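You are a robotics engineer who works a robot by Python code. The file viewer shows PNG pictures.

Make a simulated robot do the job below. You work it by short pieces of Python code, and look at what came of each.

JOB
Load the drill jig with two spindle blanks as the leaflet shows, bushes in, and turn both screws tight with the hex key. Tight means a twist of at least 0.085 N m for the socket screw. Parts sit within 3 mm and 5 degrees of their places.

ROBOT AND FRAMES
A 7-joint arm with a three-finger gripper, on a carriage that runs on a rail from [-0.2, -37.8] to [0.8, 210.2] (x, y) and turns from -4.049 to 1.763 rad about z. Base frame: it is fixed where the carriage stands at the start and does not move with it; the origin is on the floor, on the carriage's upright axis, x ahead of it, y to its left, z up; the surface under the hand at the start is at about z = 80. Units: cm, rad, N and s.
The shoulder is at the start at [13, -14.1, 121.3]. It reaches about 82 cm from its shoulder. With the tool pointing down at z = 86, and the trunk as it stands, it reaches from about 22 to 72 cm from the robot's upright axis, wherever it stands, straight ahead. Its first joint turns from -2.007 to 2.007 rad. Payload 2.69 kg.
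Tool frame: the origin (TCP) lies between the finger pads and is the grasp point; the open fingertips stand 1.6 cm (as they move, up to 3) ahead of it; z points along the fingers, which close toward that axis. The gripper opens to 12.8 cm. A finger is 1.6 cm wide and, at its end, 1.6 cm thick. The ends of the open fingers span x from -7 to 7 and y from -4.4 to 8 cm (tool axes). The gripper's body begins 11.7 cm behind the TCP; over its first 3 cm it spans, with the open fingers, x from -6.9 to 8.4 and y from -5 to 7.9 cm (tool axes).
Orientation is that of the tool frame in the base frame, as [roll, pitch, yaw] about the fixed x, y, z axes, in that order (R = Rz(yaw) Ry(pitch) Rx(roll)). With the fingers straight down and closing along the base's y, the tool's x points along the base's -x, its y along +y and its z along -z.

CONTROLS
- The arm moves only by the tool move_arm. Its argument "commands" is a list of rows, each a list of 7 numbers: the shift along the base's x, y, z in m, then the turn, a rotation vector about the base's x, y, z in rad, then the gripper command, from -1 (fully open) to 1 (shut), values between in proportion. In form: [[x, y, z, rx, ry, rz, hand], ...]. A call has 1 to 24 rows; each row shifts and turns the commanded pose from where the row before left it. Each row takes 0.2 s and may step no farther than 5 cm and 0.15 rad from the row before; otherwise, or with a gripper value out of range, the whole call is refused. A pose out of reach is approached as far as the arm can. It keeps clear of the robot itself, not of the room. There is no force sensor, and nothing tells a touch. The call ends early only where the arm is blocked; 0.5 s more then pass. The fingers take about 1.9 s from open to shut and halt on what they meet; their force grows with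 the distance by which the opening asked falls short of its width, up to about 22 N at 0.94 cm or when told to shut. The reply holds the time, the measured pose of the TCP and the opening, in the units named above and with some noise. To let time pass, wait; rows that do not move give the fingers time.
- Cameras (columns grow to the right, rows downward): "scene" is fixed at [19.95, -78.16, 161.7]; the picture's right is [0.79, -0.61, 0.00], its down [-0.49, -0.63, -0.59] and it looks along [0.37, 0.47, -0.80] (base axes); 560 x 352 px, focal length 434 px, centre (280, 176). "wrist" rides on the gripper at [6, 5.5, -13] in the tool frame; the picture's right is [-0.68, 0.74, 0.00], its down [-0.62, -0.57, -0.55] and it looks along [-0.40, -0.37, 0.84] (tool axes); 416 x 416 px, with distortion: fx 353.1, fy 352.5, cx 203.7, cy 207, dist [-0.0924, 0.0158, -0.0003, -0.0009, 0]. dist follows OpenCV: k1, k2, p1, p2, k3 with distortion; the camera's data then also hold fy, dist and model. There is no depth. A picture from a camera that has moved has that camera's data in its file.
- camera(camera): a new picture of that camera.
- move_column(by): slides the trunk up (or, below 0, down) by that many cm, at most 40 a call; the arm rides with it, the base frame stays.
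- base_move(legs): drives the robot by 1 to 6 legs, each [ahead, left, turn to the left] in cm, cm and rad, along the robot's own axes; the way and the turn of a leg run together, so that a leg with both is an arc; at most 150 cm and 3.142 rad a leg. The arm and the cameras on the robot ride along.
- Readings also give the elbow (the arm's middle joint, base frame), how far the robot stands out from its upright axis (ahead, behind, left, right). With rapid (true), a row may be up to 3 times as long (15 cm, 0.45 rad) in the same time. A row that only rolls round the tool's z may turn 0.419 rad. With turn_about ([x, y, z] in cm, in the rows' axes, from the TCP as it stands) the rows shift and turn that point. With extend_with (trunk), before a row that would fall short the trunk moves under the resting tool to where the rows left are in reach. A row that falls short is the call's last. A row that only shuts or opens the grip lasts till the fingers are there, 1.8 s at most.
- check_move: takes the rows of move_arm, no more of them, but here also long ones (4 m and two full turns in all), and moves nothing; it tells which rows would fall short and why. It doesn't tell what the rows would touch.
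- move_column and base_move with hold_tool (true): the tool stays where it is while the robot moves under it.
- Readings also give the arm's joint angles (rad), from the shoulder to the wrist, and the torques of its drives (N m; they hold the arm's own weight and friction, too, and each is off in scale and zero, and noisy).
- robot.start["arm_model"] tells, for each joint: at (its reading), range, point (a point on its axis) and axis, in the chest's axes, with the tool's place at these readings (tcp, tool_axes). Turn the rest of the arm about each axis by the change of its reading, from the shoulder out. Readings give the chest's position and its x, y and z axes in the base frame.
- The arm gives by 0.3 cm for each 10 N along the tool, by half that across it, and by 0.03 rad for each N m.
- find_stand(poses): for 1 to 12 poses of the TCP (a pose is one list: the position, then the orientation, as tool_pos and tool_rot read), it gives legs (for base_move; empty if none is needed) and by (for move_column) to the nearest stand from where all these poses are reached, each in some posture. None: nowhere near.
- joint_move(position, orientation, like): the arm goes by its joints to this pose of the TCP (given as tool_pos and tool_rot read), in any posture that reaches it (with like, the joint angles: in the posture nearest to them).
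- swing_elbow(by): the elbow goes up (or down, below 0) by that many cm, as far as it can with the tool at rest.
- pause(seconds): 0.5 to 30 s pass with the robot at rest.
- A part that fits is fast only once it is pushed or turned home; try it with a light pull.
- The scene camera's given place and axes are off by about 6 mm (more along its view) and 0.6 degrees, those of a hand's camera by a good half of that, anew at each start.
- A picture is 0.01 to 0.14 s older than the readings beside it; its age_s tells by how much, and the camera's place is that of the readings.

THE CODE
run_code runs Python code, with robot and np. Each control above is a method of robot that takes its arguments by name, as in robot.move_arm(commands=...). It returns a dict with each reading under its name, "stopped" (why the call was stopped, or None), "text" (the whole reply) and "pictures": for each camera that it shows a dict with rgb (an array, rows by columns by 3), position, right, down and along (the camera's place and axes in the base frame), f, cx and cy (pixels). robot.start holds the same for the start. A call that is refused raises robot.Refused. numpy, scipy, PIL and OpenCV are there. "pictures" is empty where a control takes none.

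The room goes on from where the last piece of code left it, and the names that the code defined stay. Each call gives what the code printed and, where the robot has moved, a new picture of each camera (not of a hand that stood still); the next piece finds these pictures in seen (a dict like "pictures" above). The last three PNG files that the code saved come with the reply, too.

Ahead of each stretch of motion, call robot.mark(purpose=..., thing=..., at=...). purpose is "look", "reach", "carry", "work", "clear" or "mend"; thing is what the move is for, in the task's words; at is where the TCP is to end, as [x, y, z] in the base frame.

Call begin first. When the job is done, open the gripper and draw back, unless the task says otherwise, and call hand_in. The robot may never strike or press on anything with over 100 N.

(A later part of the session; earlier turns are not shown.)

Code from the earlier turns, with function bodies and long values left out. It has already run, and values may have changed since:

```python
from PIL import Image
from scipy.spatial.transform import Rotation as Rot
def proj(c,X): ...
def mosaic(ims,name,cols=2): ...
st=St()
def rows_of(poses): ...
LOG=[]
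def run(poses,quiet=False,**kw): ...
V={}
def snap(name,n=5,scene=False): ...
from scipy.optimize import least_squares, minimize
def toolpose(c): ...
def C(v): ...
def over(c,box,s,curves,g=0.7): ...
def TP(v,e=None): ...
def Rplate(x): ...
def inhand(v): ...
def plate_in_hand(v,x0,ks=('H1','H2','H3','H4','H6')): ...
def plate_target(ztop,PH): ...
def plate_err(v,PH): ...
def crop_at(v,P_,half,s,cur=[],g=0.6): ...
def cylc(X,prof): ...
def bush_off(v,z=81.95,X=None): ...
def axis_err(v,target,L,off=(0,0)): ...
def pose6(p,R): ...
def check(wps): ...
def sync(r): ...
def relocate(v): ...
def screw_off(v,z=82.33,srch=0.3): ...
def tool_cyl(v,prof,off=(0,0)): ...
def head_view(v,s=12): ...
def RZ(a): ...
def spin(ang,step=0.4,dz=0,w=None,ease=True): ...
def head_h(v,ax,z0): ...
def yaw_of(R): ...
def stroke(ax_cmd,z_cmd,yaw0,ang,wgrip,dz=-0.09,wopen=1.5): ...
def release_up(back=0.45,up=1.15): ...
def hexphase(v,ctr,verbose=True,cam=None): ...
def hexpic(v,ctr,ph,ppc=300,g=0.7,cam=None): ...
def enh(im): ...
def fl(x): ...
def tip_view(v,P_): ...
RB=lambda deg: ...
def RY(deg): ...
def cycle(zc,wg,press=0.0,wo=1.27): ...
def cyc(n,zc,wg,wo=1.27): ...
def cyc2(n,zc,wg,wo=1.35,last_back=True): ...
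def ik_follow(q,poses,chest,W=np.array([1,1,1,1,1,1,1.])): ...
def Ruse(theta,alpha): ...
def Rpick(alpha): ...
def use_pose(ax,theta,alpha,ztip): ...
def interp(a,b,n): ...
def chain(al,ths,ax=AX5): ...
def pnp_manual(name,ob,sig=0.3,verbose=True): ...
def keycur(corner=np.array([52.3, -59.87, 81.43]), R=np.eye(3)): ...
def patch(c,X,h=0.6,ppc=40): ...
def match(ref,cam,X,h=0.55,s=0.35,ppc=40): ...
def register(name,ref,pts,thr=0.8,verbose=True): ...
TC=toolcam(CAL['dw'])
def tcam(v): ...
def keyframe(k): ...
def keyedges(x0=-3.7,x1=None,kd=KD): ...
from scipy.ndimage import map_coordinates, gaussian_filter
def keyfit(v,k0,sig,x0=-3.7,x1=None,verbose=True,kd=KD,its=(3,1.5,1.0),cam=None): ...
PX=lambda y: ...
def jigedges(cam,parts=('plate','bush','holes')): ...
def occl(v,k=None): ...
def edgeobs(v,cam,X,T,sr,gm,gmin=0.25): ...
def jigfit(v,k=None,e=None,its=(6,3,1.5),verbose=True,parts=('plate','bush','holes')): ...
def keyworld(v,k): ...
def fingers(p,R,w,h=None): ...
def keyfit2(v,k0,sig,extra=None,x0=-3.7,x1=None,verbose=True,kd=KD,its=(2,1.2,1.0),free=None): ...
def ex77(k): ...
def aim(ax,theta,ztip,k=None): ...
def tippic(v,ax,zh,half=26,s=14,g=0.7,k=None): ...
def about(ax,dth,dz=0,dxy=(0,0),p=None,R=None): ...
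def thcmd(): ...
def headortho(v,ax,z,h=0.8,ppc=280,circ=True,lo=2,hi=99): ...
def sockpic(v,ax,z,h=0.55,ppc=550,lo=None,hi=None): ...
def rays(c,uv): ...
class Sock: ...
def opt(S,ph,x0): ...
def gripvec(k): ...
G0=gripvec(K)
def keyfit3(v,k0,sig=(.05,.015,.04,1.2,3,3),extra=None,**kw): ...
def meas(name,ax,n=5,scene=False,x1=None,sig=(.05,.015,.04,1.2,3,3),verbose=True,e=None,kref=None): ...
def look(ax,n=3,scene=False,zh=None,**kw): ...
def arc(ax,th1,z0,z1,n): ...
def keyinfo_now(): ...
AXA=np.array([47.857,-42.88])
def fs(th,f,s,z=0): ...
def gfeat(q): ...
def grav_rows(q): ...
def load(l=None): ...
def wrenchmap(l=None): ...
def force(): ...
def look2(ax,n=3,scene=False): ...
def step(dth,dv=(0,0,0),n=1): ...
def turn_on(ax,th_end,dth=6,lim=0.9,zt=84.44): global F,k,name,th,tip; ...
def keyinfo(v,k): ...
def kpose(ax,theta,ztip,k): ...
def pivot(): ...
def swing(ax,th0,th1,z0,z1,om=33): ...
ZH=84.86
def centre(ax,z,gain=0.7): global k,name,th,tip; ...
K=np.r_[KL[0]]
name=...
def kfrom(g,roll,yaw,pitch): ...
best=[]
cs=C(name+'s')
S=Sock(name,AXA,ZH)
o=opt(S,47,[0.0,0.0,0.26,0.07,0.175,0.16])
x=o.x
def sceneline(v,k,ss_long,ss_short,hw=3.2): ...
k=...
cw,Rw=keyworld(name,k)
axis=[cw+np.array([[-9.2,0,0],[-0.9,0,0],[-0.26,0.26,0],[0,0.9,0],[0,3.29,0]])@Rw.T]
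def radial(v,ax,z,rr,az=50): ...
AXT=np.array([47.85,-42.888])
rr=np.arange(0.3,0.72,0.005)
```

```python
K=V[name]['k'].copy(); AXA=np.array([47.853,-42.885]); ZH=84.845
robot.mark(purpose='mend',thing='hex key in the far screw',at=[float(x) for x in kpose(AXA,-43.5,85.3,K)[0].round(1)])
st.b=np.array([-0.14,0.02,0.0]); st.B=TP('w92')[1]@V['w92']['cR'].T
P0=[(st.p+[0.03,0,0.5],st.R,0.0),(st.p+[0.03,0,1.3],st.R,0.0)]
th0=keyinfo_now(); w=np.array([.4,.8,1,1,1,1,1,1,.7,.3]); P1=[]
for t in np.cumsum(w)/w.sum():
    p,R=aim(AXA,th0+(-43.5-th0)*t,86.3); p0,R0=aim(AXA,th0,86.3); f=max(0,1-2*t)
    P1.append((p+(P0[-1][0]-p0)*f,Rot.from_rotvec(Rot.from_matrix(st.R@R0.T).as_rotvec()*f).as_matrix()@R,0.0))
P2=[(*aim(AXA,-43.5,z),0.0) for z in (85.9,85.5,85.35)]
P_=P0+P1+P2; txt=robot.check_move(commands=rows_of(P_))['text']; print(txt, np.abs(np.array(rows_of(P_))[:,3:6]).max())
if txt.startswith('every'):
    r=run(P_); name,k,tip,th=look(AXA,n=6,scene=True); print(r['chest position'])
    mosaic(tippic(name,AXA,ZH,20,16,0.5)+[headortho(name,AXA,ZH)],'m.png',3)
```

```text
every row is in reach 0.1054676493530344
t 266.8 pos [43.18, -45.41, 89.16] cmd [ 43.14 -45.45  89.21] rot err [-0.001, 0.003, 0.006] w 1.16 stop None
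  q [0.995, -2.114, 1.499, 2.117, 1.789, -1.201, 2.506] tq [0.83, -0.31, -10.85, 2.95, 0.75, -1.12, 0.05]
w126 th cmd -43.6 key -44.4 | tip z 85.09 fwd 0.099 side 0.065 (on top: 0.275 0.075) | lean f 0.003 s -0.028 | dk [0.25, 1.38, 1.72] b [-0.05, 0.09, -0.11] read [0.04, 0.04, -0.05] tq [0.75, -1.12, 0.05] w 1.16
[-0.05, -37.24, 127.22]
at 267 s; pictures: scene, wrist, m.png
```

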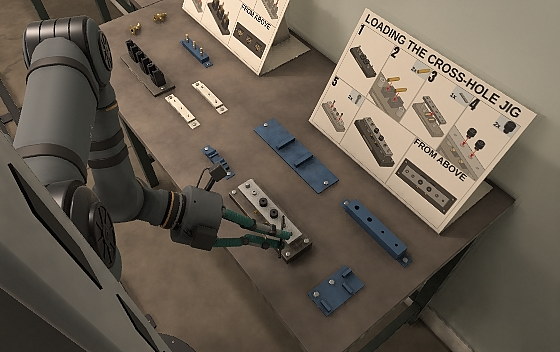

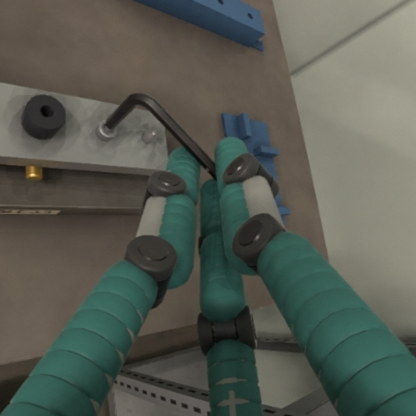

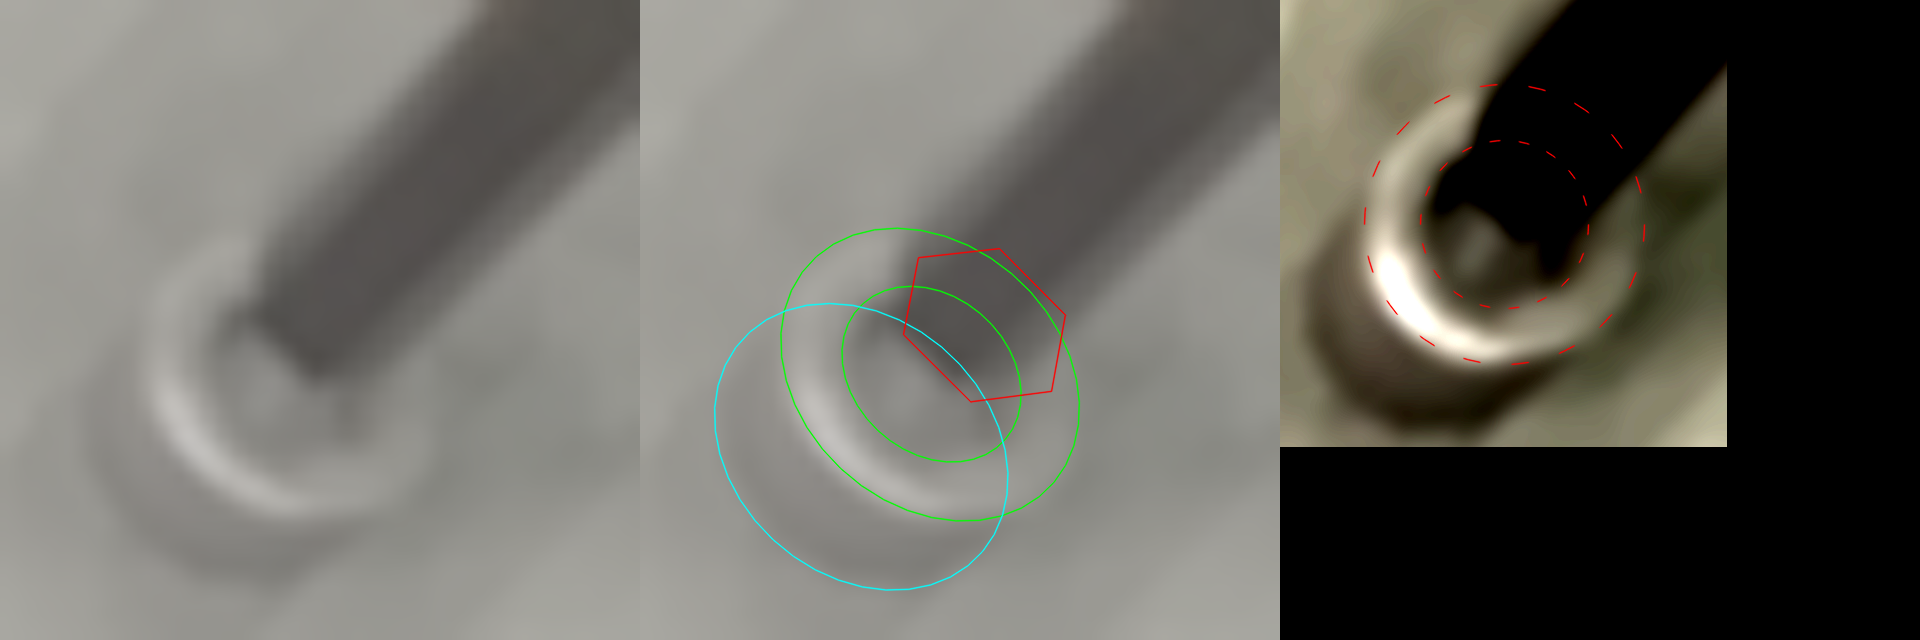

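```python
from scipy.special import erf
def keyshift(v,k,loc,u,t,sr=2.5,half=0.17,sg=0.8):
    """shift (px) of the key's cross section at loc (key frame; u outward in plane, t along)"""
    c0,R=keyframe(k); cam=TC; n=np.array([0,0,1.]); aa=np.radians(np.arange(0,360,60)); f=lambda b:u*np.cos(b)+n*np.sin(b)
    X=c0+R@loc; uc=proj(cam,X)[0]; tt=proj(cam,X+0.05*R@t)[0]-uc; tt/=np.linalg.norm(tt); nn=np.array([-tt[1],tt[0]]); d=cam['position']-X; d/=np.linalg.norm(d)
    vis=[(R@f(a+np.pi/6))@d>0.02 for a in aa]; ed=sorted({i for j in range(6) if vis[j] for i in (j,(j+1)%6)})
    e=np.sort([(proj(cam,X+R@(0.2887*f(aa[i])))[0]-uc)@nn for i in ed])
    s=np.arange(-10,10.01,0.25); g=V[v].setdefault('gl',V[v]['f32'].astype(float))
    prs=[]
    for o in np.linspace(-half,half,7):
        q=proj(cam,X+o*R@t)[0]+s[:,None]*nn-.5; prs.append(np.stack([map_coordinates(g[...,ch],[q[:,1],q[:,0]],order=1) for ch in range(3)],1))
    pr=np.mean(prs,0); sh=np.arange(-sr,sr+.01,0.05); cost=[]
    for x in sh:
        S_=[0.5*(1+erf((s-x-b)/(sg*1.414))) for b in e]
        A=np.stack([1-S_[0],(1-S_[0])*s/10,S_[-1],S_[-1]*s/10]+[S_[i]-S_[i+1] for i in range(len(e)-1)],1)
        co=np.linalg.solve(A.T@A+1e-6*np.eye(A.shape[1]),A.T@pr); cost.append(((A@co-pr)**2).mean())
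    cost=np.array(cost); j=cost.argmin(); cur=(cost[min(j+10,len(sh)-1)]+cost[max(j-10,0)]-2*cost[j])/0.25
    return uc+sh[j]*nn,nn,np.sqrt(cost[j]/max(cur,1e-3))*0.5+0.08,0<j<len(sh)-1
def keyend(v,k,sr=2.5):
    c0,R=keyframe(k); X=c0+R@[0,3.29,0.25]; uc=proj(TC,X)[0]; tt=proj(TC,X+0.05*R[:,1])[0]-uc; tt/=np.linalg.norm(tt); g=V[v]['f32'].mean(2).astype(float); s=np.arange(-sr-.6,sr+.61,0.1)
    pr=np.mean([map_coordinates(g,[q[:,1],q[:,0]],order=3) for q in [proj(TC,X+o*R[:,0])[0]+s[:,None]*tt-.5 for o in np.linspace(-.08,.08,5)]],0)
    G=pr[12:]-pr[:-12]; j=G.argmax(); m=np.maximum(G-0.7*G[j],0)*(np.abs(np.arange(len(G))-j)<12)
    return uc+(m@s[6:-6])/m.sum()*tt,tt,G[j]
def keyfit4(v,k0,sig=(.05,.015,.04,1.2,3,3),end=True,extra=None,verbose=True,g0=None,sr0=3.0):
    k=np.array(k0,float); g0=GP if g0 is None else g0; sig=np.array(sig); rb=0.9
    secs=[(np.array([x,0,0]),np.array([0,-1.,0]),np.array([1.,0,0])) for x in (-1.1,-1.45,-1.8,-2.15,-2.5,-2.85)]+[(np.array([0,y,0]),np.array([1.,0,0]),np.array([0,1.,0])) for y in (1.1,1.45,1.8,2.15,2.45)]
    for sr in (sr0,1.2):
        ob=[(loc,*keyshift(v,k,loc,u,t,sr)) for loc,u,t in secs]; ob=[o[:4] for o in ob if o[4]]
        if end:
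            ue,te,ge=keyend(v,k,sr)
            if ge>5: ob.append((np.array([0,3.29,0.25]),ue,te,0.15))
        def f(kk):
            c0,R=keyframe(kk); return np.r_[[(proj(TC,c0+R@loc)[0]-u)@n/s_ for loc,u,n,s_ in ob],(gripvec(kk)-g0)/sig[:3],(kk[3:]-k0[3:])/sig[3:],[] if extra is None else extra(kk)]
        o=least_squares(f,k,loss='soft_l1'); k=o.x
    c0,R=keyframe(k)
    if verbose: print(v,'k',k.round(2).tolist(),'grip',gripvec(k).round(2).tolist(),'tip',(c0+R[:,1]*3.29).round(3).tolist(),'res',(o.fun[:len(ob)]*[x[3] for x in ob]).round(1).tolist())
    return k
GP=np.array([4.89,0.33,2.03])
for v in ('w78','w82','w84','w86','w105','w106'): keyfit4(v,V[v]['k'])
for v in ('w88','w91','w92','w94','w108','w115'):
    k=keyfit4(v,V[v]['k'],(.05,.015,.04,0.2,3,3),end=False); cw,Rw=keyworld(v,k); t_=cw+Rw[:,1]*3.29; o=C(v)['position']; t_=o+(t_-o)*(84.6-o[2])/(t_[2]-o[2]); d=t_[:2]-AXA; print('      on floor: side %.3f fwd %.3f'%(d@Rw[:2,0],-d@Rw[:2,2]))
k5=keyfit4('w125',K); k6=keyfit4('w126',K); k6=keyfit4('w126',V['w126']['k'])
Image.fromarray(over(tcam('w126'),(85,85,205,175),10,keycur(*keyframe(k6))[:4],g=0.55)).save('o.png')
```

```text
w78 k [4.88, 0.36, 1.86, 29.53, -1.68, -1.25] grip [4.89, 0.33, 2.04] tip [4.956, -2.507, 3.482] res [0.1, 0.1, -0.0, -0.0, -0.1, -0.1, 0.1, -0.1, 0.0, -0.0, 0.0, 0.0]
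w82 k [4.86, 0.38, 1.62, 30.89, -3.86, -2.98] grip [4.88, 0.33, 2.04] tip [5.032, -2.441, 3.306] res [0.1, 0.0, -0.0, -0.1, -0.1, 0.0, -0.0, -0.0, 0.0, 0.0, -0.1, 0.0]
w84 k [4.86, 0.39, 1.65, 30.69, -3.62, -2.85] grip [4.88, 0.34, 2.04] tip [5.024, -2.441, 3.327] res [0.2, 0.0, -0.1, -0.1, -0.0, -0.0, 0.0, -0.0, -0.0, -0.0, 0.0, 0.0]
w86 k [4.87, 0.4, 1.6, 28.85, -4.19, -3.11] grip [4.89, 0.34, 2.04] tip [5.048, -2.484, 3.179] res [0.1, -0.0, -0.1, -0.1, -0.1, -0.0, -0.0, -0.0, 0.0, 0.0, -0.0, -0.0]
w105 k [4.84, 0.38, 1.6, 30.76, -4.37, -3.09] grip [4.86, 0.34, 2.06] tip [5.015, -2.449, 3.278] res [0.2, 0.1, -0.1, -0.2, -0.1, -0.0, 0.0, -0.0, 0.0, 0.0, -0.0, 0.0]
w106 k [4.84, 0.37, 1.6, 30.3, -4.42, -3.0] grip [4.86, 0.34, 2.06] tip [5.015, -2.468, 3.256] res [0.1, 0.1, -0.1, -0.2, -0.1, -0.0, 0.0, 0.0, -0.0, -0.0, -0.0, 0.0]
w88 k [4.86, 0.37, 1.65, 30.61, -3.77, -2.71] grip [4.88, 0.34, 2.05] tip [5.017, -2.458, 3.323] res [0.3, 0.1, -0.1, -0.2, -0.1, -0.1, 0.0, -0.0, -0.0, 0.0, -0.0]
      on floor: side -0.016 fwd -0.015
w91 k [4.84, 0.37, 1.55, 30.61, -4.77, -3.33] grip [4.86, 0.33, 2.04] tip [5.029, -2.46, 3.211] res [0.1, -0.1, 0.0, -0.1, -0.1, -0.0, 0.0, 0.0, -0.0, -0.0, 0.0]
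      on floor: side -0.031 fwd -0.006
w92 k [4.84, 0.39, 1.54, 30.61, -4.69, -3.57] grip [4.87, 0.33, 2.03] tip [5.045, -2.441, 3.201] res [0.0, -0.0, -0.0, -0.0, -0.0, -0.0, 0.0, 0.0, -0.0, 0.0, 0.0]
      on floor: side -0.015 fwd -0.041
w94 k [4.84, 0.37, 1.55, 30.61, -4.68, -3.31] grip [4.87, 0.33, 2.04] tip [5.033, -2.458, 3.218] res [0.0, 0.0, 0.0, 0.0, -0.2, -0.0, 0.0, -0.0, -0.0, 0.0, 0.0]
      on floor: side -0.014 fwd -0.054
w108 k [4.84, 0.38, 1.51, 30.22, -5.25, -3.61] grip [4.87, 0.34, 2.05] tip [5.042, -2.462, 3.156] res [0.1, 0.1, -0.1, -0.1, -0.0, -0.1, -0.0, 0.1, -0.0, 0.0, -0.0]
      on floor: side -0.000 fwd -0.046
w115 k [4.82, 0.34, 1.4, 30.22, -6.32, -3.85] grip [4.87, 0.33, 2.03] tip [5.045, -2.5, 3.046] res [-0.0, 0.0, 0.0, 0.0, -0.1, 0.0, 0.0, -0.1, -0.0, 0.0, 0.0]
      on floor: side -0.020 fwd -0.014
w125 k [4.87, 0.38, 2.44, 28.17, 4.52, 1.76] grip [4.89, 0.33, 2.03] tip [4.772, -2.52, 3.988] res [-0.0, -0.0, -0.0, -0.1, 0.0, 0.1, -0.0, -0.0, -0.1, 0.1, 0.0, -0.0]
w126 k [4.88, 0.36, 2.49, 31.35, 5.07, 2.48] grip [4.91, 0.32, 2.01] tip [4.74, -2.446, 4.199] res [-0.0, -0.1, -0.0, 0.1, 0.1, 0.1, -0.0, -0.1, 0.1, 0.0, -0.2, 0.0]
w126 k [4.88, 0.36, 2.52, 31.3, 5.29, 2.69] grip [4.91, 0.32, 2.01] tip [4.731, -2.454, 4.219] res [-0.1, -0.1, 0.0, 0.1, 0.1, 0.1, 0.0, -0.1, 0.1, 0.0, -0.2, 0.0]
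at 267 s; pictures: o.png
```

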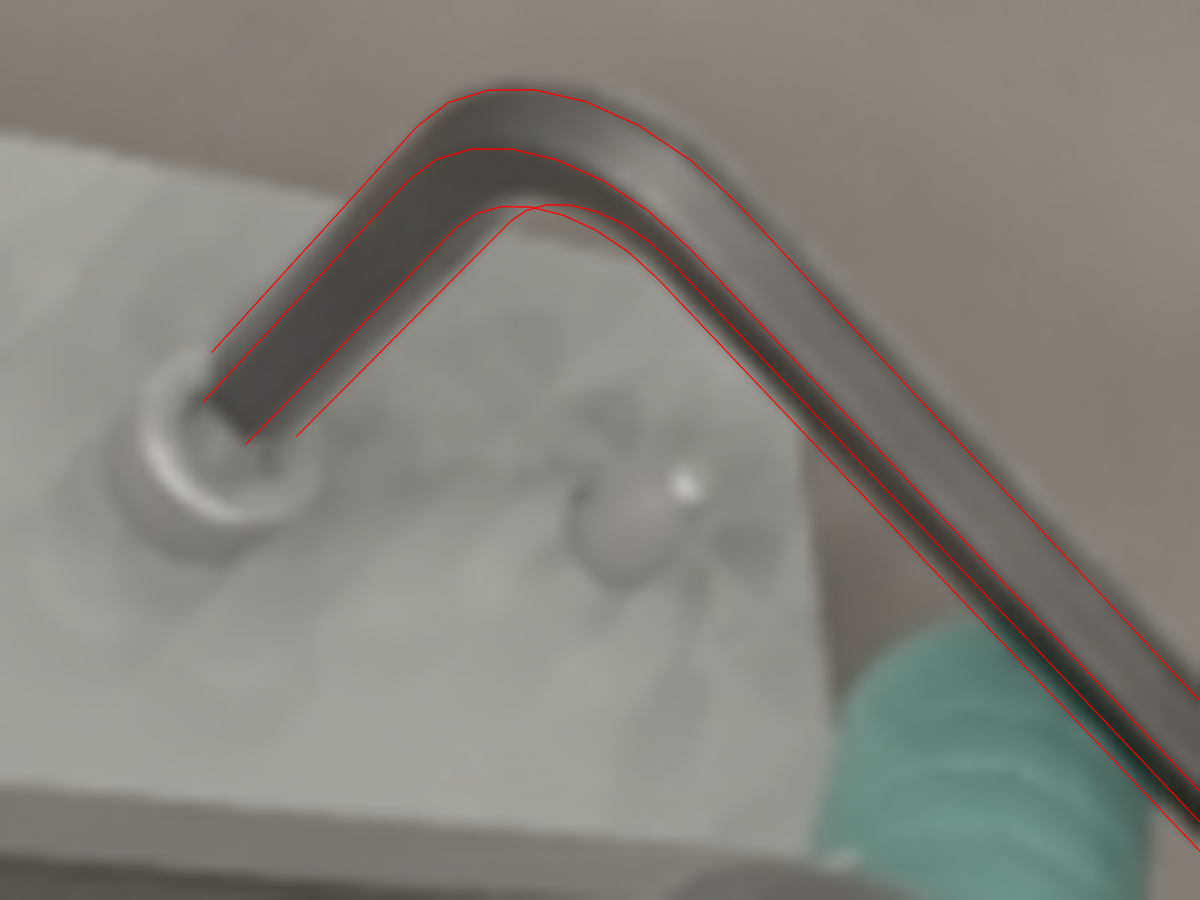

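```python
for v in ('w88','w91','w92','w94','w108','w110','w112'):
    k=keyfit4(v,np.r_[V[v]['k'][:3],30.6,V[v]['k'][4:]],(.05,.015,.04,0.2,3,3),end=False,verbose=False); cw,Rw=keyworld(v,k); t_=cw+Rw[:,1]*3.29; o=C(v)['position']; u=(o-t_)/np.linalg.norm(o-t_); d=t_[:2]-AXA
    s_=(d@Rw[:2,2])/-(u[:2]@Rw[:2,2]); t2=t_+s_*u; print(v,'LOS shift %.3f'%s_,'z %.3f'%t2[2],'side %.3f'%((t2[:2]-AXA)@Rw[:2,0]))
LOS=0.10
def tipT(k):
    c0,R=keyframe(k); t=c0+R[:,1]*3.29; u=TC['position']-t; return t+LOS*u/np.linalg.norm(u)+0.015*R[:,0]
def keyinfo(v,k):
    p,R=TP(v); cw,Rw=keyworld(v,k); th=np.degrees(np.arctan2(Rw[1,0],Rw[0,0]))-90
    return p+R@tipT(k),(th+180)%360-180,Rw
def kpose(ax,theta,ztip,k):
    c0,R=keyframe(k); th=np.radians(theta); Rw=np.array([[-np.sin(th),0,-np.cos(th)],[np.cos(th),0,-np.sin(th)],[0,-1,0]]); Rt=Rw@R.T
    return np.r_[ax,ztip]-Rt@tipT(k),Rt
def pivot(): return (st.p+st.R@tipT(K))[:2]
def meas(name,ax,n=5,scene=False,x1=None,sig=(.05,.015,.04,1.2,3,3),verbose=True,e=None,kref=None):
    snap(name,n,scene); c=V[name]
    p,R=toolpose(c); Rg=st.B@st.R; pg=st.p+st.b; Q=Rg@R.T; o=c['position']
    e0=np.r_[pg-o-Q@(p-o),Rot.from_matrix(Q).as_rotvec()]
    k=keyfit4(name,K if kref is None else kref,sig,end=x1 is None,verbose=verbose)
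    p,R=jigfit(name,k,e0 if e is None else e,its=(6,3,1.5,1.2),verbose=verbose)
    st.b=p-st.p; st.B=R@st.R.T; st.ap,st.aR=p,R
    tip,th,Rw=keyinfo(name,k); V[name]['k']=k
    return k,tip,th
for v in ('w79','w85','w86','w106'):
    k=keyfit4(v,V[v]['k'],verbose=False); t_,th_,Rw=keyinfo(v,k); d=t_[:2]-AXA; print(v,'z %.2f fwd %.3f side %.3f'%(t_[2],-d@Rw[:2,2],d@Rw[:2,0]))
K=k6.copy(); K[3]=31.0; V['w126']['k']=k6; tip,th,Rw=keyinfo('w126',k6); d=tip[:2]-AXA; print('now z %.2f fwd %.3f side %.3f th %.1f'%(tip[2],-d@Rw[:2,2],d@Rw[:2,0],th),Rw[:,1])
```

```text
w88 LOS shift 0.082 z 84.578 side -0.020
w91 LOS shift 0.106 z 84.591 side -0.032
w92 LOS shift 0.042 z 84.540 side -0.026
w94 LOS shift 0.051 z 84.520 side -0.027
w108 LOS shift 0.133 z 84.564 side -0.011
w110 LOS shift 0.076 z 84.531 side -0.011
w112 LOS shift 0.086 z 84.579 side -0.021
w79 z 84.96 fwd -0.179 side 0.021
w85 z 84.94 fwd -0.073 side -0.076
w86 z 84.87 fwd -0.144 side 0.041
w106 z 84.84 fwd 0.005 side -0.032
now z 85.13 fwd 0.062 side 0.073 th -43.0 [ 0.01 -0.01 -1.  ]
at 267 s; pictures: none, as the robot has not moved
```

```python
robot.mark(purpose='work',thing='hex key in the far screw',at=[float(x) for x in kpose(AXA,-43.5,84.55,K)[0].round(1)])
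def centre(ax,z,gain=0.7):
    global name,k,tip,th
    d=np.r_[(ax-tip[:2])*gain,z-tip[2]]
    r=run([(st.p+d*[.8,.8,0.4],st.R,0.0),(st.p+d*[1,1,0.8],st.R,0.0),(st.p+d,st.R,0.0)],quiet=True)
    name,k,tip,th=look(ax,n=5,sig=(.05,.015,.04,0.2,3,3),x1=2.6); print('   moved',d.round(3).tolist(),'F',force().round(1).tolist(),load().round(2).tolist())
centre(AXA,ZH+0.0)
mosaic(tippic(name,AXA,ZH,20,16,0.5)+[headortho(name,AXA,ZH)],'m.png',3)
```

```text
w127 th cmd -43.5 key -42.7 | tip z 84.99 fwd -0.012 side 0.003 (on top: 0.093 0.006) | lean f 0.003 s 0.006 | dk [0.0, -0.29, -0.33] b [-0.06, 0.06, 0.0] read [0.18, -0.17, 0.05] tq [0.75, -1.02, 0.04] w 1.16
   moved [-0.067, -0.008, -0.287] F [-0.0, -0.3, -0.1] [-0.05, -0.09, 0.02]
at 268 s; pictures: scene, wrist, m.png
```

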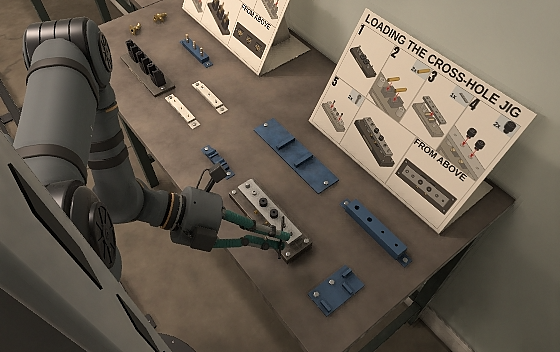

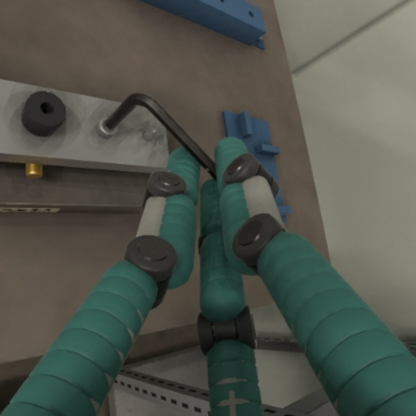

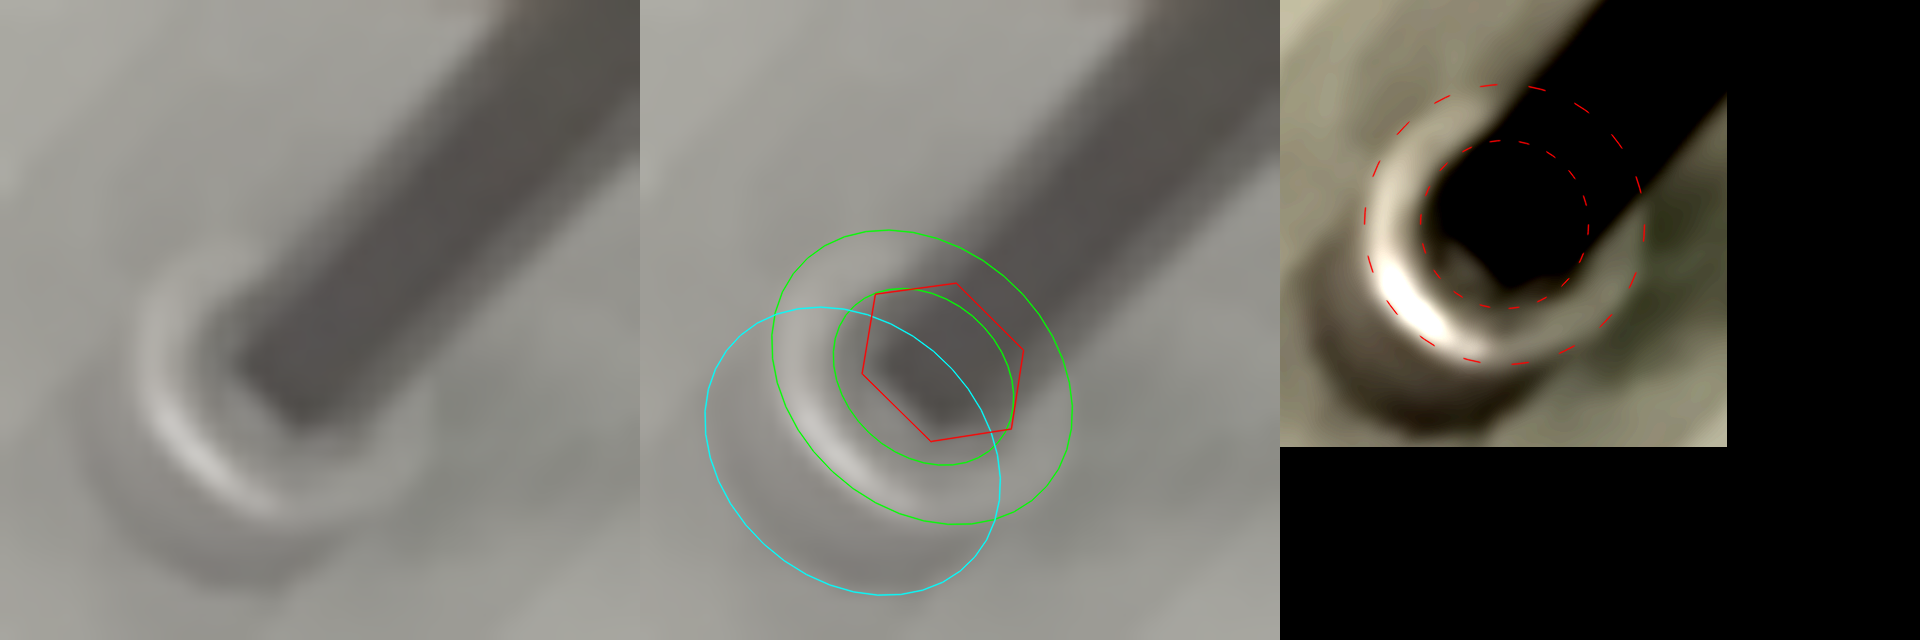

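```python
d=fs(th,-0.01,0.0,-0.3)
r=run([(st.p+d*0.4,st.R,0.0),(st.p+d*0.75,st.R,0.0),(st.p+d,st.R,0.0)],quiet=True)
KL=[K.copy()]; name,k,tip,th,F=look2(AXA,n=5)
mosaic(tippic(name,AXA,ZH,20,16,0.5)+[headortho(name,AXA,ZH)],'m.png',3)
```

```text
w128 cmd -43.5 key -42.8 | z 84.77 fwd -0.01 side 0.01 | yaw -0.27 pitch -0.39 | b [-0.05, 0.05, 0.07] F [0.1, -0.3, 0.7] load [-0.13, -0.02, -0.05] w 1.16
at 268 s; pictures: scene, wrist, m.png
```

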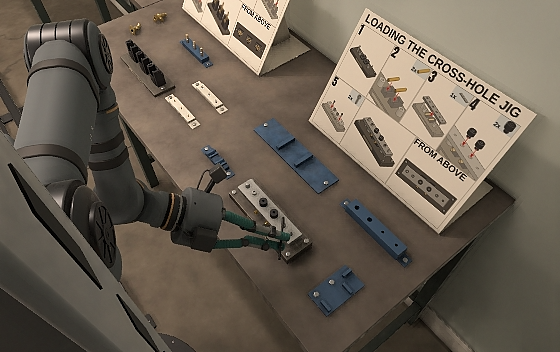

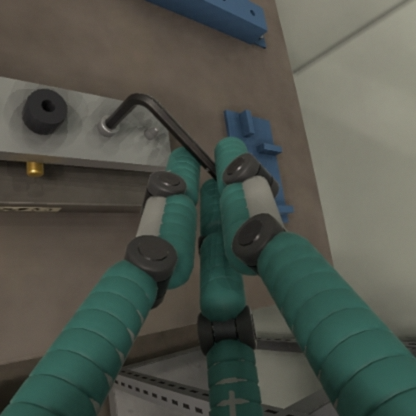

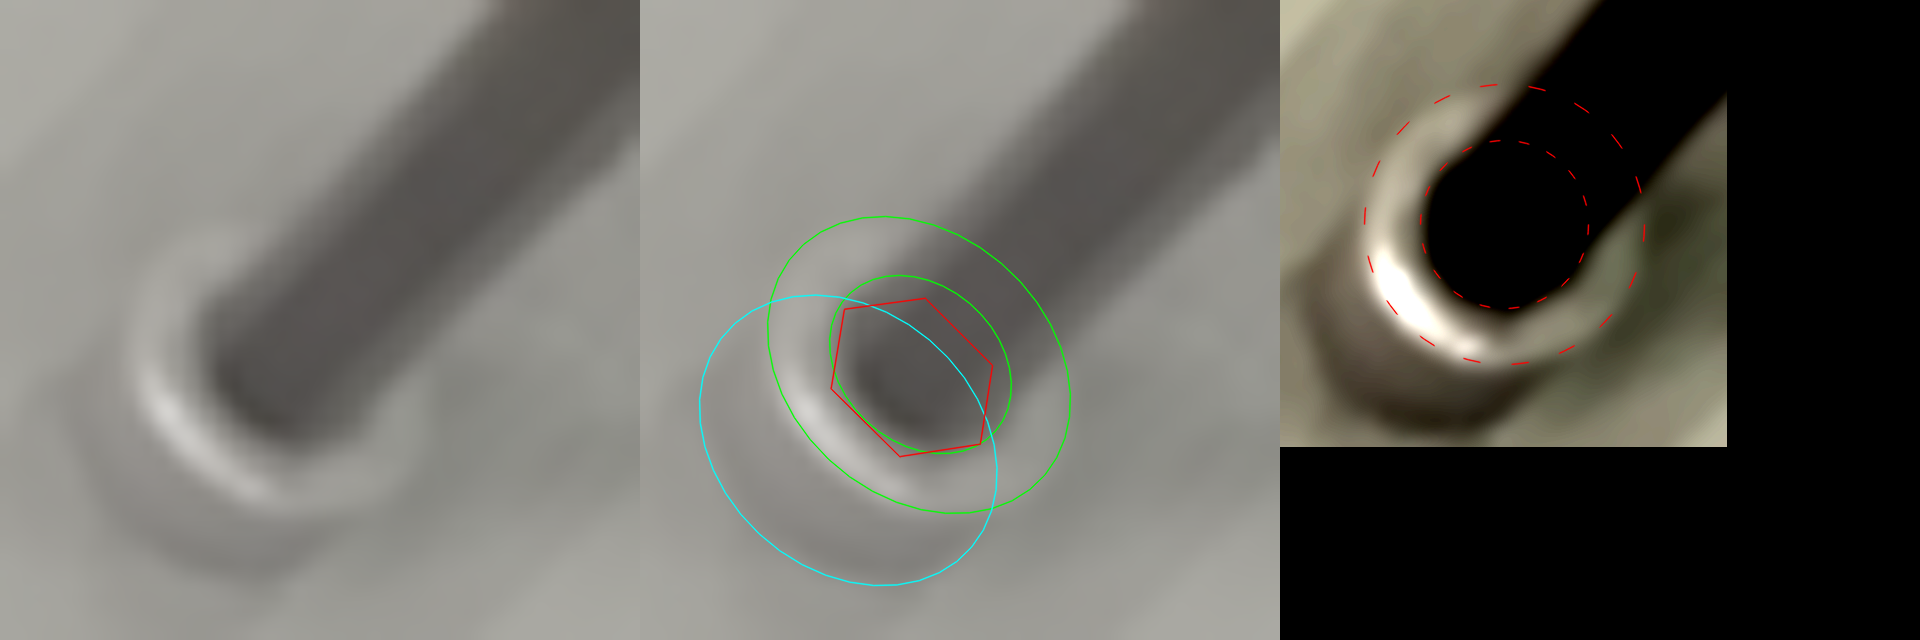

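```python
d=fs(th,0.0,0.0,-0.19)
r=run([(st.p+d*0.5,st.R,0.0),(st.p+d,st.R,0.0)],quiet=True)
name,k,tip,th,F=look2(AXA,n=5)
mosaic(tippic(name,AXA,ZH,20,16,0.5)+[headortho(name,AXA,ZH)],'m.png',3)
```

```text
w129 cmd -43.5 key -42.8 | z 84.51 fwd 0.02 side 0.01 | yaw -0.19 pitch -0.51 | b [-0.05, 0.04, -0.02] F [0.3, -0.1, 1.5] load [-0.22, 0.13, -0.1] w 1.16
at 269 s; pictures: scene, wrist, m.png
```

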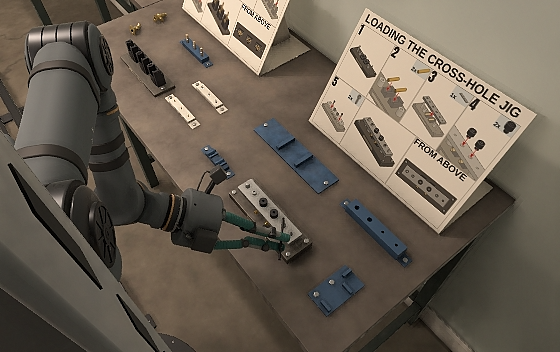

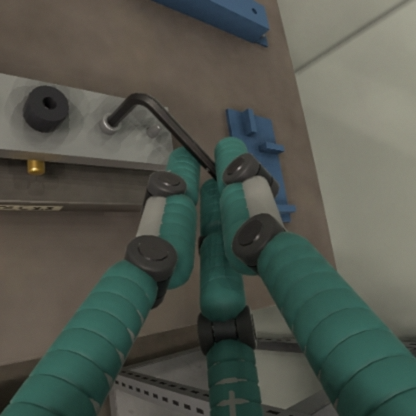

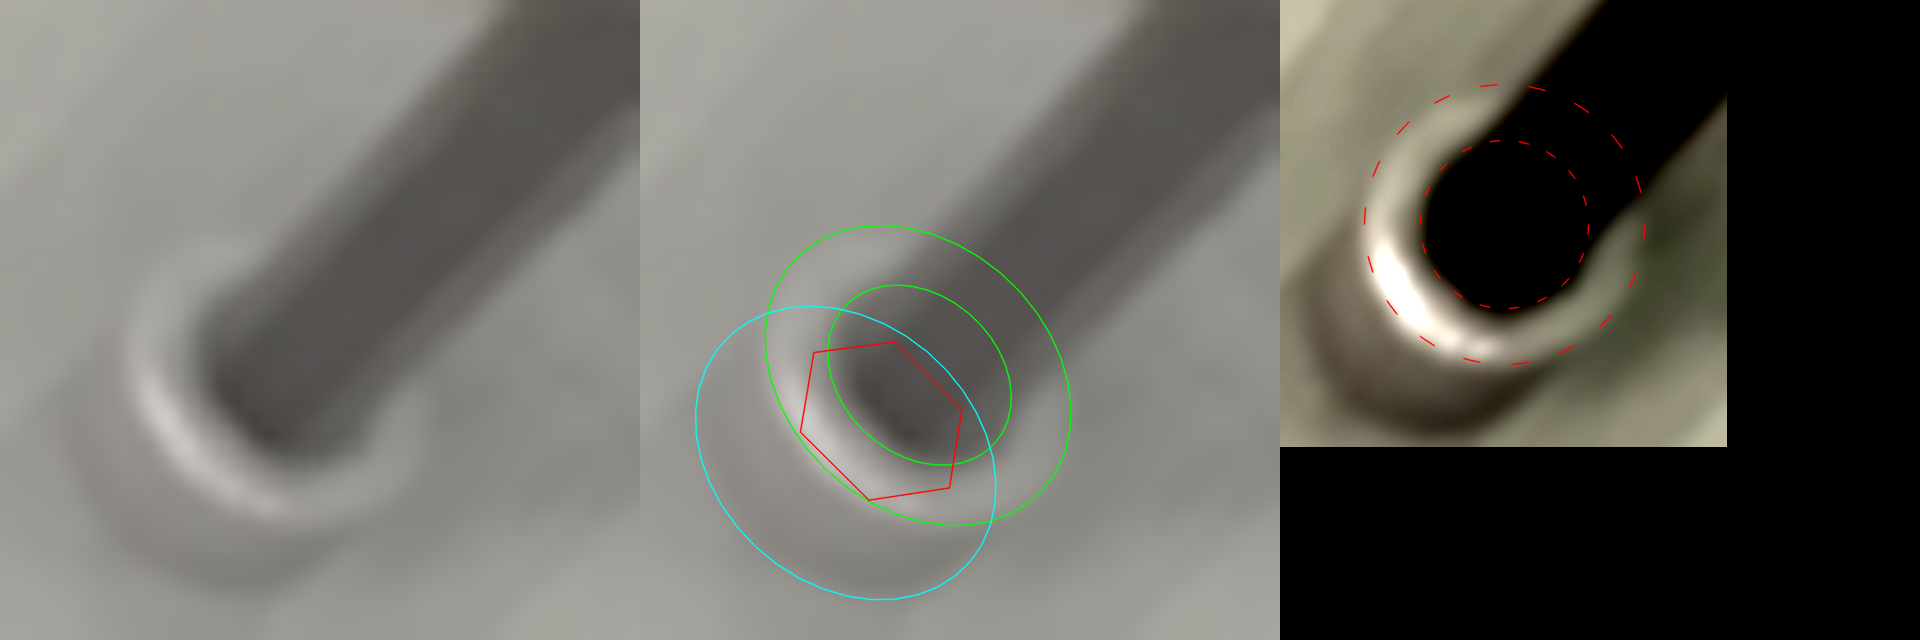

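```python
_je=jigedges if '_je' not in globals() else _je
def jigedges(cam,parts=('plate','bush','holes')):
    X,T,G=_je(cam,parts); ox=cam['position'][0]; keep=np.ones(len(X),bool)
    if 49.3<ox<56: keep&=G!='x+1'
    if 42.5<ox<46.3: keep&=G!='x-1'
    return X[keep],T[keep],G[keep]
def meas(name,ax,n=5,scene=False,x1=None,sig=(.05,.015,.04,1.2,3,3),verbose=True,e=None,kref=None):
    snap(name,n,scene); c=V[name]
    p,R=toolpose(c); Rg=st.B@st.R; pg=st.p+st.b; Q=Rg@R.T; o=c['position']
    e0=np.r_[pg-o-Q@(p-o),Rot.from_matrix(Q).as_rotvec()]
    k=keyfit4(name,K if kref is None else kref,sig,end=x1 is None,verbose=verbose,sr0=3.5)
    p,R=jigfit(name,k,e0 if e is None else e,its=(4.5,2.5,1.5,1.2),verbose=verbose)
    st.b=p-st.p; st.B=R@st.R.T; st.ap,st.aR=p,R
    tip,th,Rw=keyinfo(name,k); V[name]['k']=k
    return k,tip,th
PIV=0.0; K=KL[0].copy()
print(robot.check_move(commands=rows_of(step(-72,n=12)))['text'])
turn_on(AXA,-110,dth=6,zt=84.6)
print(st.last['joint angles'])
mosaic(tippic(name,AXA,ZH,20,16,0.5)+[headortho(name,AXA,ZH)],'m.png',3)
```

```text
every row is in reach
w130 cmd -49.3 key -48.8 | z 84.50 fwd 0.06 side 0.00 | yaw -0.47 pitch 0.16 | b [-0.01, 0.04, -0.01] F [0.1, -0.8, 0.6] load [-0.26, 0.02, 0.02] w 1.16
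w131 cmd -55.3 key -54.0 | z 84.51 fwd 0.05 side -0.00 | yaw -0.85 pitch -0.03 | b [-0.0, -0.03, -0.02] F [0.0, 0.1, 0.1] load [0.03, -0.01, -0.03] w 1.16
w132 cmd -61.3 key -60.0 | z 84.47 fwd 0.07 side -0.03 | yaw -1.34 pitch 0.04 | b [-0.0, -0.04, -0.0] F [-0.2, 1.0, -0.8] load [0.27, 0.19, 0.1] w 1.16
w133 cmd -67.3 key -65.4 | z 84.66 fwd -0.08 side -0.01 | yaw -1.78 pitch -0.56 | b [-0.08, 0.0, 0.15] F [-0.1, 0.6, -0.8] load [0.18, 0.06, 0.08] w 1.21
w134 cmd -73.3 key -71.7 | z 84.73 fwd -0.13 side -0.01 | yaw -1.55 pitch -0.66 | b [-0.11, 0.04, 0.24] F [0.0, -1.5, 0.0] load [-0.36, -0.22, 0.01] w 1.21
halt: lag -0.3
[0.627, -1.688, 1.478, 1.785, 2.47, -1.133, 2.042]
at 272 s; pictures: scene, wrist, m.png
```

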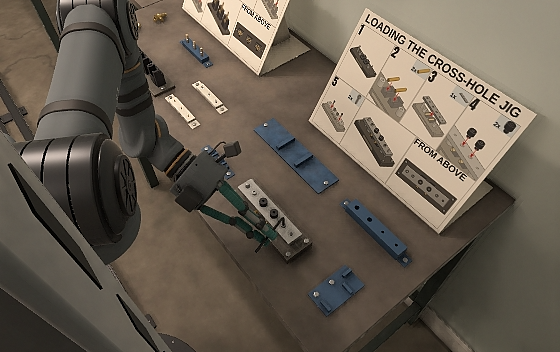

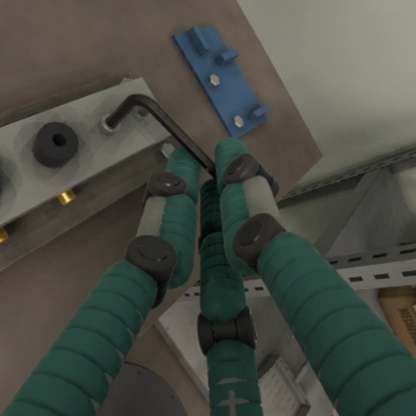

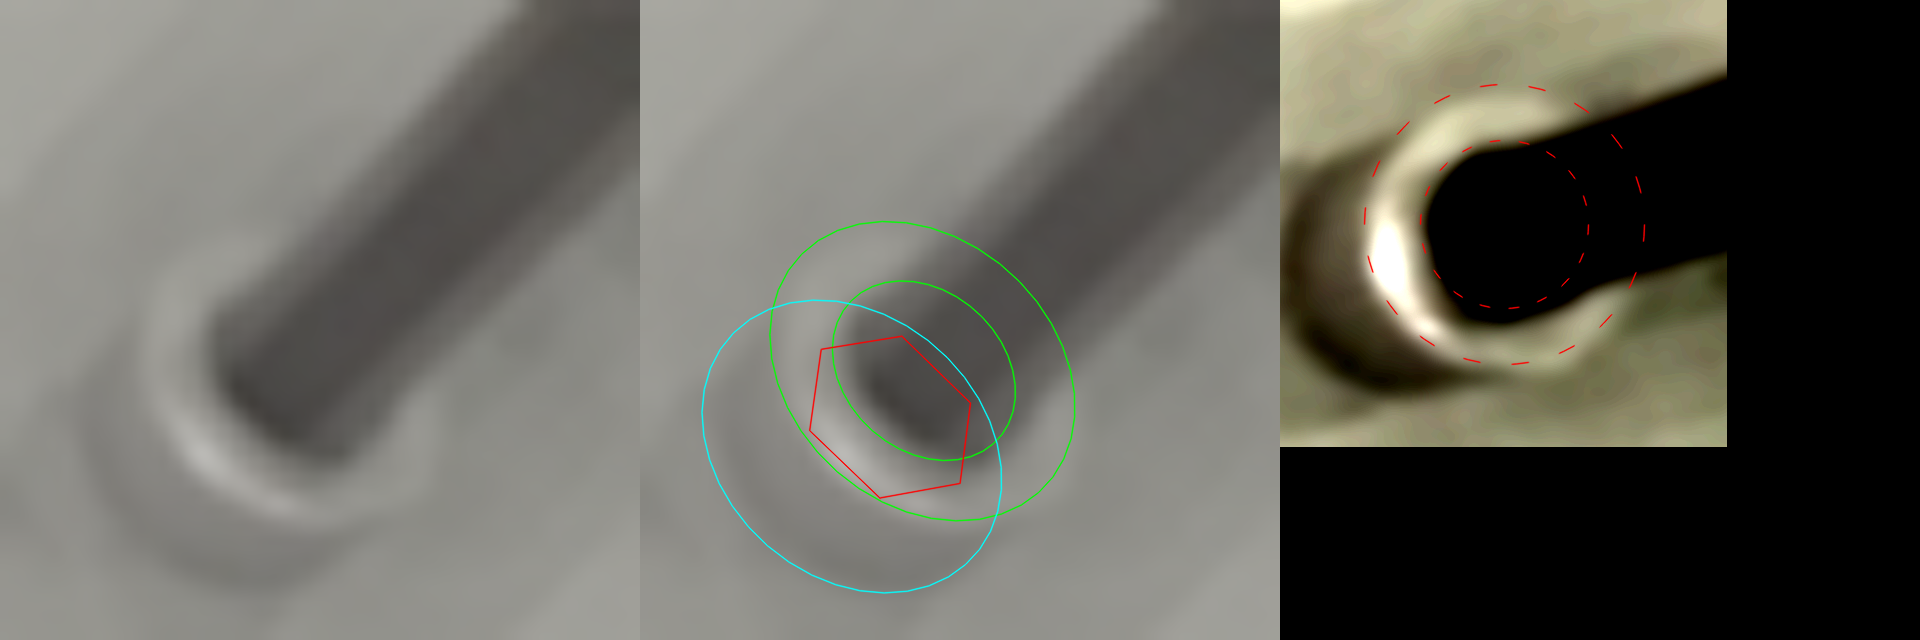

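```python
def turn_on(ax,th_end,dth=6,lim=0.9,zt=84.6,press=1.5):
    global F,name,k,tip,th
    while thcmd()-dth>th_end-0.5:
        yp=KL[0][4]; thp=th; cp=thcmd()
        dz=np.clip((F[2]-press)*0.012,-0.03,0.03)
        r=run(step(-dth,fs(thcmd(),np.clip(F[0]*0.015,-.04,.04),np.clip(F[1]*0.014,-.06,.06),dz)),quiet=True); name,k,tip,th,F=look2(ax)
        lag=(th-thp)-(thcmd()-cp); ze=tip[2]+1.4*(tip[:2]-ax)@fs(th,1,0)[:2]
        if k[4]-yp<-lim or lag>lim+0.5 or r['stopped'] or abs(F[1])>6 or ze>zt+0.12: print('halt: lag %.1f ze %.2f'%(lag,ze)); return False
    return True
print(robot.check_move(commands=rows_of(step(-42,n=7)))['text'])
turn_on(AXA,-115,dth=6)
print(st.last['joint angles'])
mosaic(tippic(name,AXA,ZH,20,16,0.5)+[headortho(name,AXA,ZH)],'m.png',3)
```

```text
every row is in reach
w135 cmd -79.3 key -77.6 | z 84.62 fwd -0.06 side 0.01 | yaw -1.56 pitch -0.76 | b [-0.06, -0.02, 0.15] F [0.3, -1.1, 1.3] load [-0.31, 0.46, 0.08] w 1.21
w136 cmd -85.3 key -83.6 | z 84.57 fwd -0.00 side 0.04 | yaw -1.96 pitch -1.16 | b [-0.01, 0.0, 0.1] F [0.5, -2.0, 2.3] load [-0.54, 0.59, 0.05] w 1.21
w137 cmd -91.3 key -89.9 | z 84.54 fwd 0.07 side 0.03 | yaw -1.66 pitch -0.87 | b [-0.03, -0.03, 0.03] F [0.4, -0.9, 2.1] load [-0.2, 0.69, 0.05] w 1.15
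w138 cmd -97.3 key -95.9 | z 84.51 fwd 0.08 side 0.02 | yaw -1.52 pitch -0.40 | b [-0.01, -0.06, 0.07] F [0.0, -1.4, -0.0] load [-0.36, 0.12, 0.14] w 1.21
w139 cmd -103.3 key -101.8 | z 84.48 fwd 0.11 side 0.00 | yaw -1.58 pitch -0.26 | b [-0.07, -0.08, 0.02] F [0.4, -1.2, 2.0] load [-0.27, 0.73, 0.09] w 1.21
w140 cmd -109.3 key -107.7 | z 84.48 fwd 0.09 side 0.01 | yaw -1.88 pitch -0.31 | b [-0.03, -0.08, 0.06] F [0.3, -2.3, 1.2] load [-0.6, 0.34, 0.11] w 1.21
w141 cmd -115.3 key -113.1 | z 84.58 fwd 0.02 side 0.03 | yaw -2.31 pitch -0.67 | b [-0.06, -0.08, 0.09] F [0.3, -2.2, 1.1] load [-0.57, 0.26, 0.08] w 1.21
[-0.12, -0.436, 1.501, 1.499, 2.885, -1.356, 1.902]
at 277 s; pictures: scene, wrist, m.png
```

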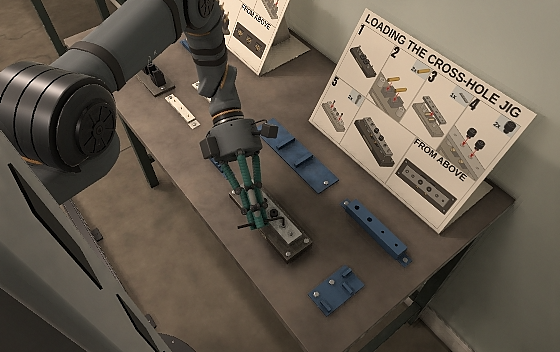

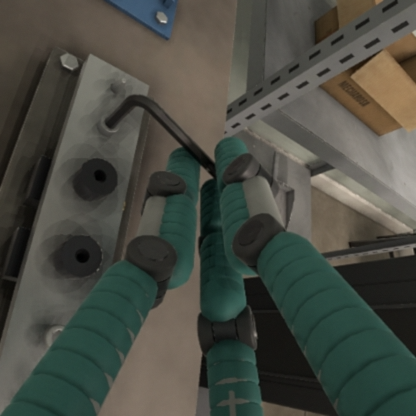

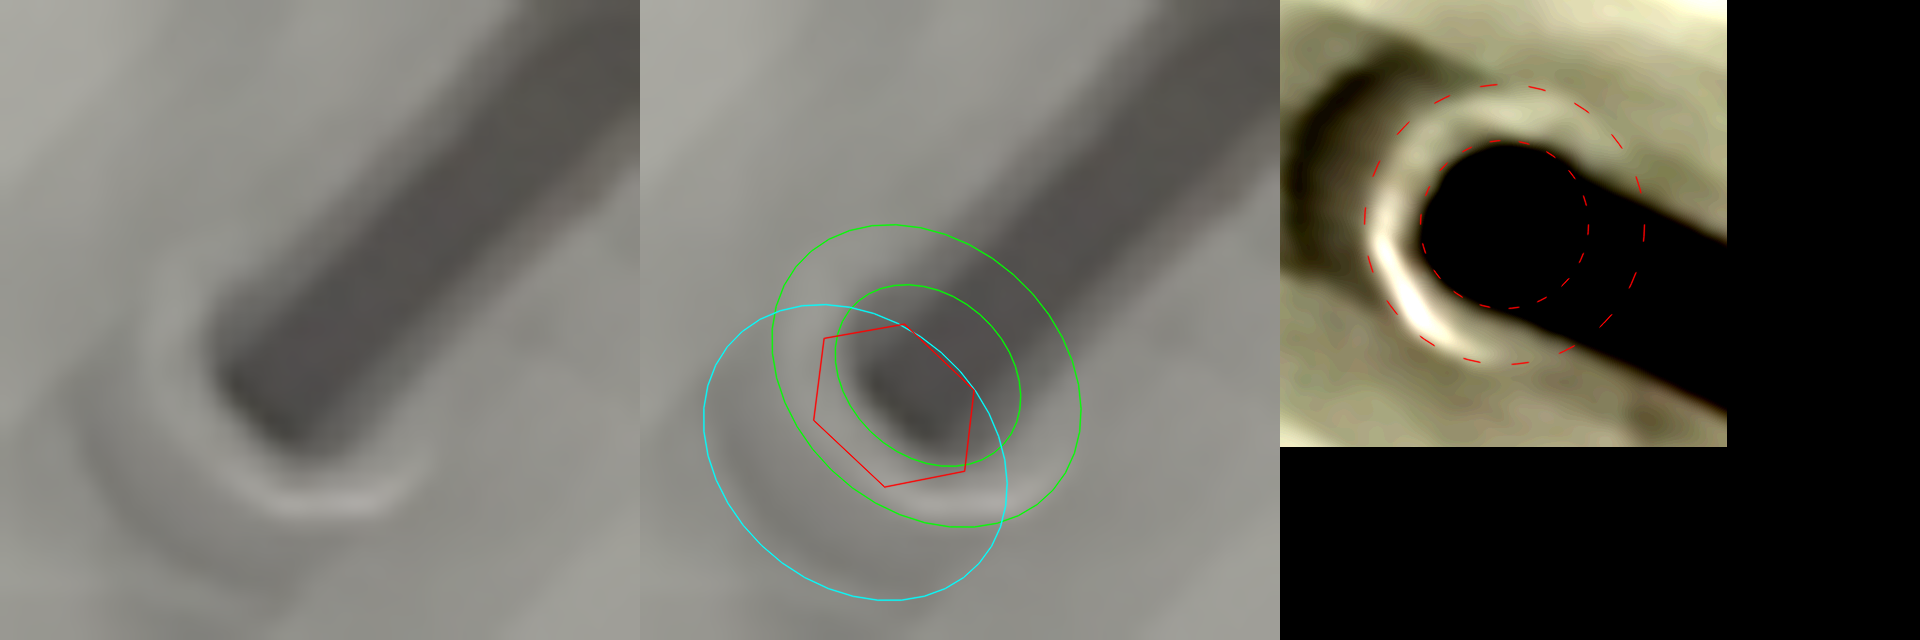

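```python
def reswing(ax,thk,th1,zend,b,B,zh=86.0,ax1=None):
    """lift straight out, swing (and shift) at height, then come straight down"""
    ax1=ax if ax1 is None else ax1
    P0=[(st.p+[0,0,0.45],st.R,0.0),(st.p+[0,0,1.1],st.R,0.0)]
    st.b,st.B=b,B; th0=keyinfo_now(); p0,R0=aim(ax,th0,zh); P1=[]
    n=int(np.ceil(max(abs(th1-th0)/6.8,np.linalg.norm(ax1-ax)/2.2)))+2; w=np.ones(n); w[0]=0.4;w[1]=0.8;w[-2]=0.7;w[-1]=0.3
    for t in np.cumsum(w)/w.sum():
        p,R=aim(ax+(ax1-ax)*t,th0+(th1-th0)*t,zh); f=max(0,1-4*t)
        P1.append((p+(P0[-1][0]-p0)*f,Rot.from_rotvec(Rot.from_matrix(st.R@R0.T).as_rotvec()*max(0,1-2*t)).as_matrix()@R,0.0))
    return P0+P1+[(*aim(ax1,th1,zh+(zend-zh)*t),0.0) for t in (0.5,0.85,1)]
thk=th; K=KL[0].copy(); K[3]=30.8; ZH=84.83
P_=reswing(AXA,thk,thk+63,85.25,np.array([-0.05,0.05,-0.03]),TP('w127')[1]@V['w127']['cR'].T)
txt=robot.check_move(commands=rows_of(P_))['text']; print(len(P_),txt)
if txt.startswith('every'):
    robot.mark(purpose='work',thing='hex key in the far screw',at=[float(x) for x in kpose(AXA,thk+63,84.5,K)[0].round(1)])
    r=run(P_); name,k,tip,th=look(AXA,n=8,scene=True); print(r['chest position'])
    mosaic(tippic(name,AXA,ZH,20,16,0.5)+[headortho(name,AXA,ZH)],'m.png',3)
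def edges_r(v,ax,zt=84.86):
    p=radial(v,ax,84.28,rr,35); g=np.gradient(p); p2=radial(v,ax,zt,rr,35); g2=-np.gradient(p2); g[rr<0.36]=0
    f=lambda g:(np.maximum(g-0.6*g.max(),0)@rr)/np.maximum(g-0.6*g.max(),0).sum()
    print(v,'bottom edge r %.3f (contrast %.1f)  top edge r %.3f'%(f(g),g.max()*20,f(g2)))
for v in ('w78','w93','w94','w114','w115','w126','w127','w128','w129','w130',name): edges_r(v,AXT)
```

```text
17 every row is in reach
t 280.3 pos [42.86, -44.84, 89.42] cmd [ 42.86 -44.74  89.24] rot err [-0.002, 0.006, 0.004] w 1.15 stop None
  q [0.185, -1.379, 1.634, 2.325, 1.698, -1.063, 2.876] tq [0.71, 0.38, -8.58, 5.08, 1.17, -0.43, -0.05]
w142 th cmd -50.6 key -50.4 | tip z 85.22 fwd -0.017 side -0.079 (on top: 0.255 -0.089) | lean f -0.002 s -0.020 | dk [-0.09, 0.04, 0.99] b [-0.08, 0.07, 0.04] read [-0.0, -0.1, 0.18] tq [1.17, -0.43, -0.05] w 1.15
[-0.17, -37.1, 127.52]
w78 bottom edge r 0.454 (contrast 10.3)  top edge r 0.469
w93 bottom edge r 0.459 (contrast 12.8)  top edge r 0.476
w94 bottom edge r 0.471 (contrast 12.5)  top edge r 0.479
w114 bottom edge r 0.485 (contrast 15.1)  top edge r 0.502
w115 bottom edge r 0.482 (contrast 13.5)  top edge r 0.497
w126 bottom edge r 0.486 (contrast 19.5)  top edge r 0.514
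w127 bottom edge r 0.485 (contrast 22.1)  top edge r 0.511
w128 bottom edge r 0.484 (contrast 20.2)  top edge r 0.514
w129 bottom edge r 0.488 (contrast 17.2)  top edge r 0.510
w130 bottom edge r 0.480 (contrast 16.6)  top edge r 0.505
w142 bottom edge r 0.474 (contrast 17.9)  top edge r 0.502
at 280 s; pictures: scene, wrist, m.png
```

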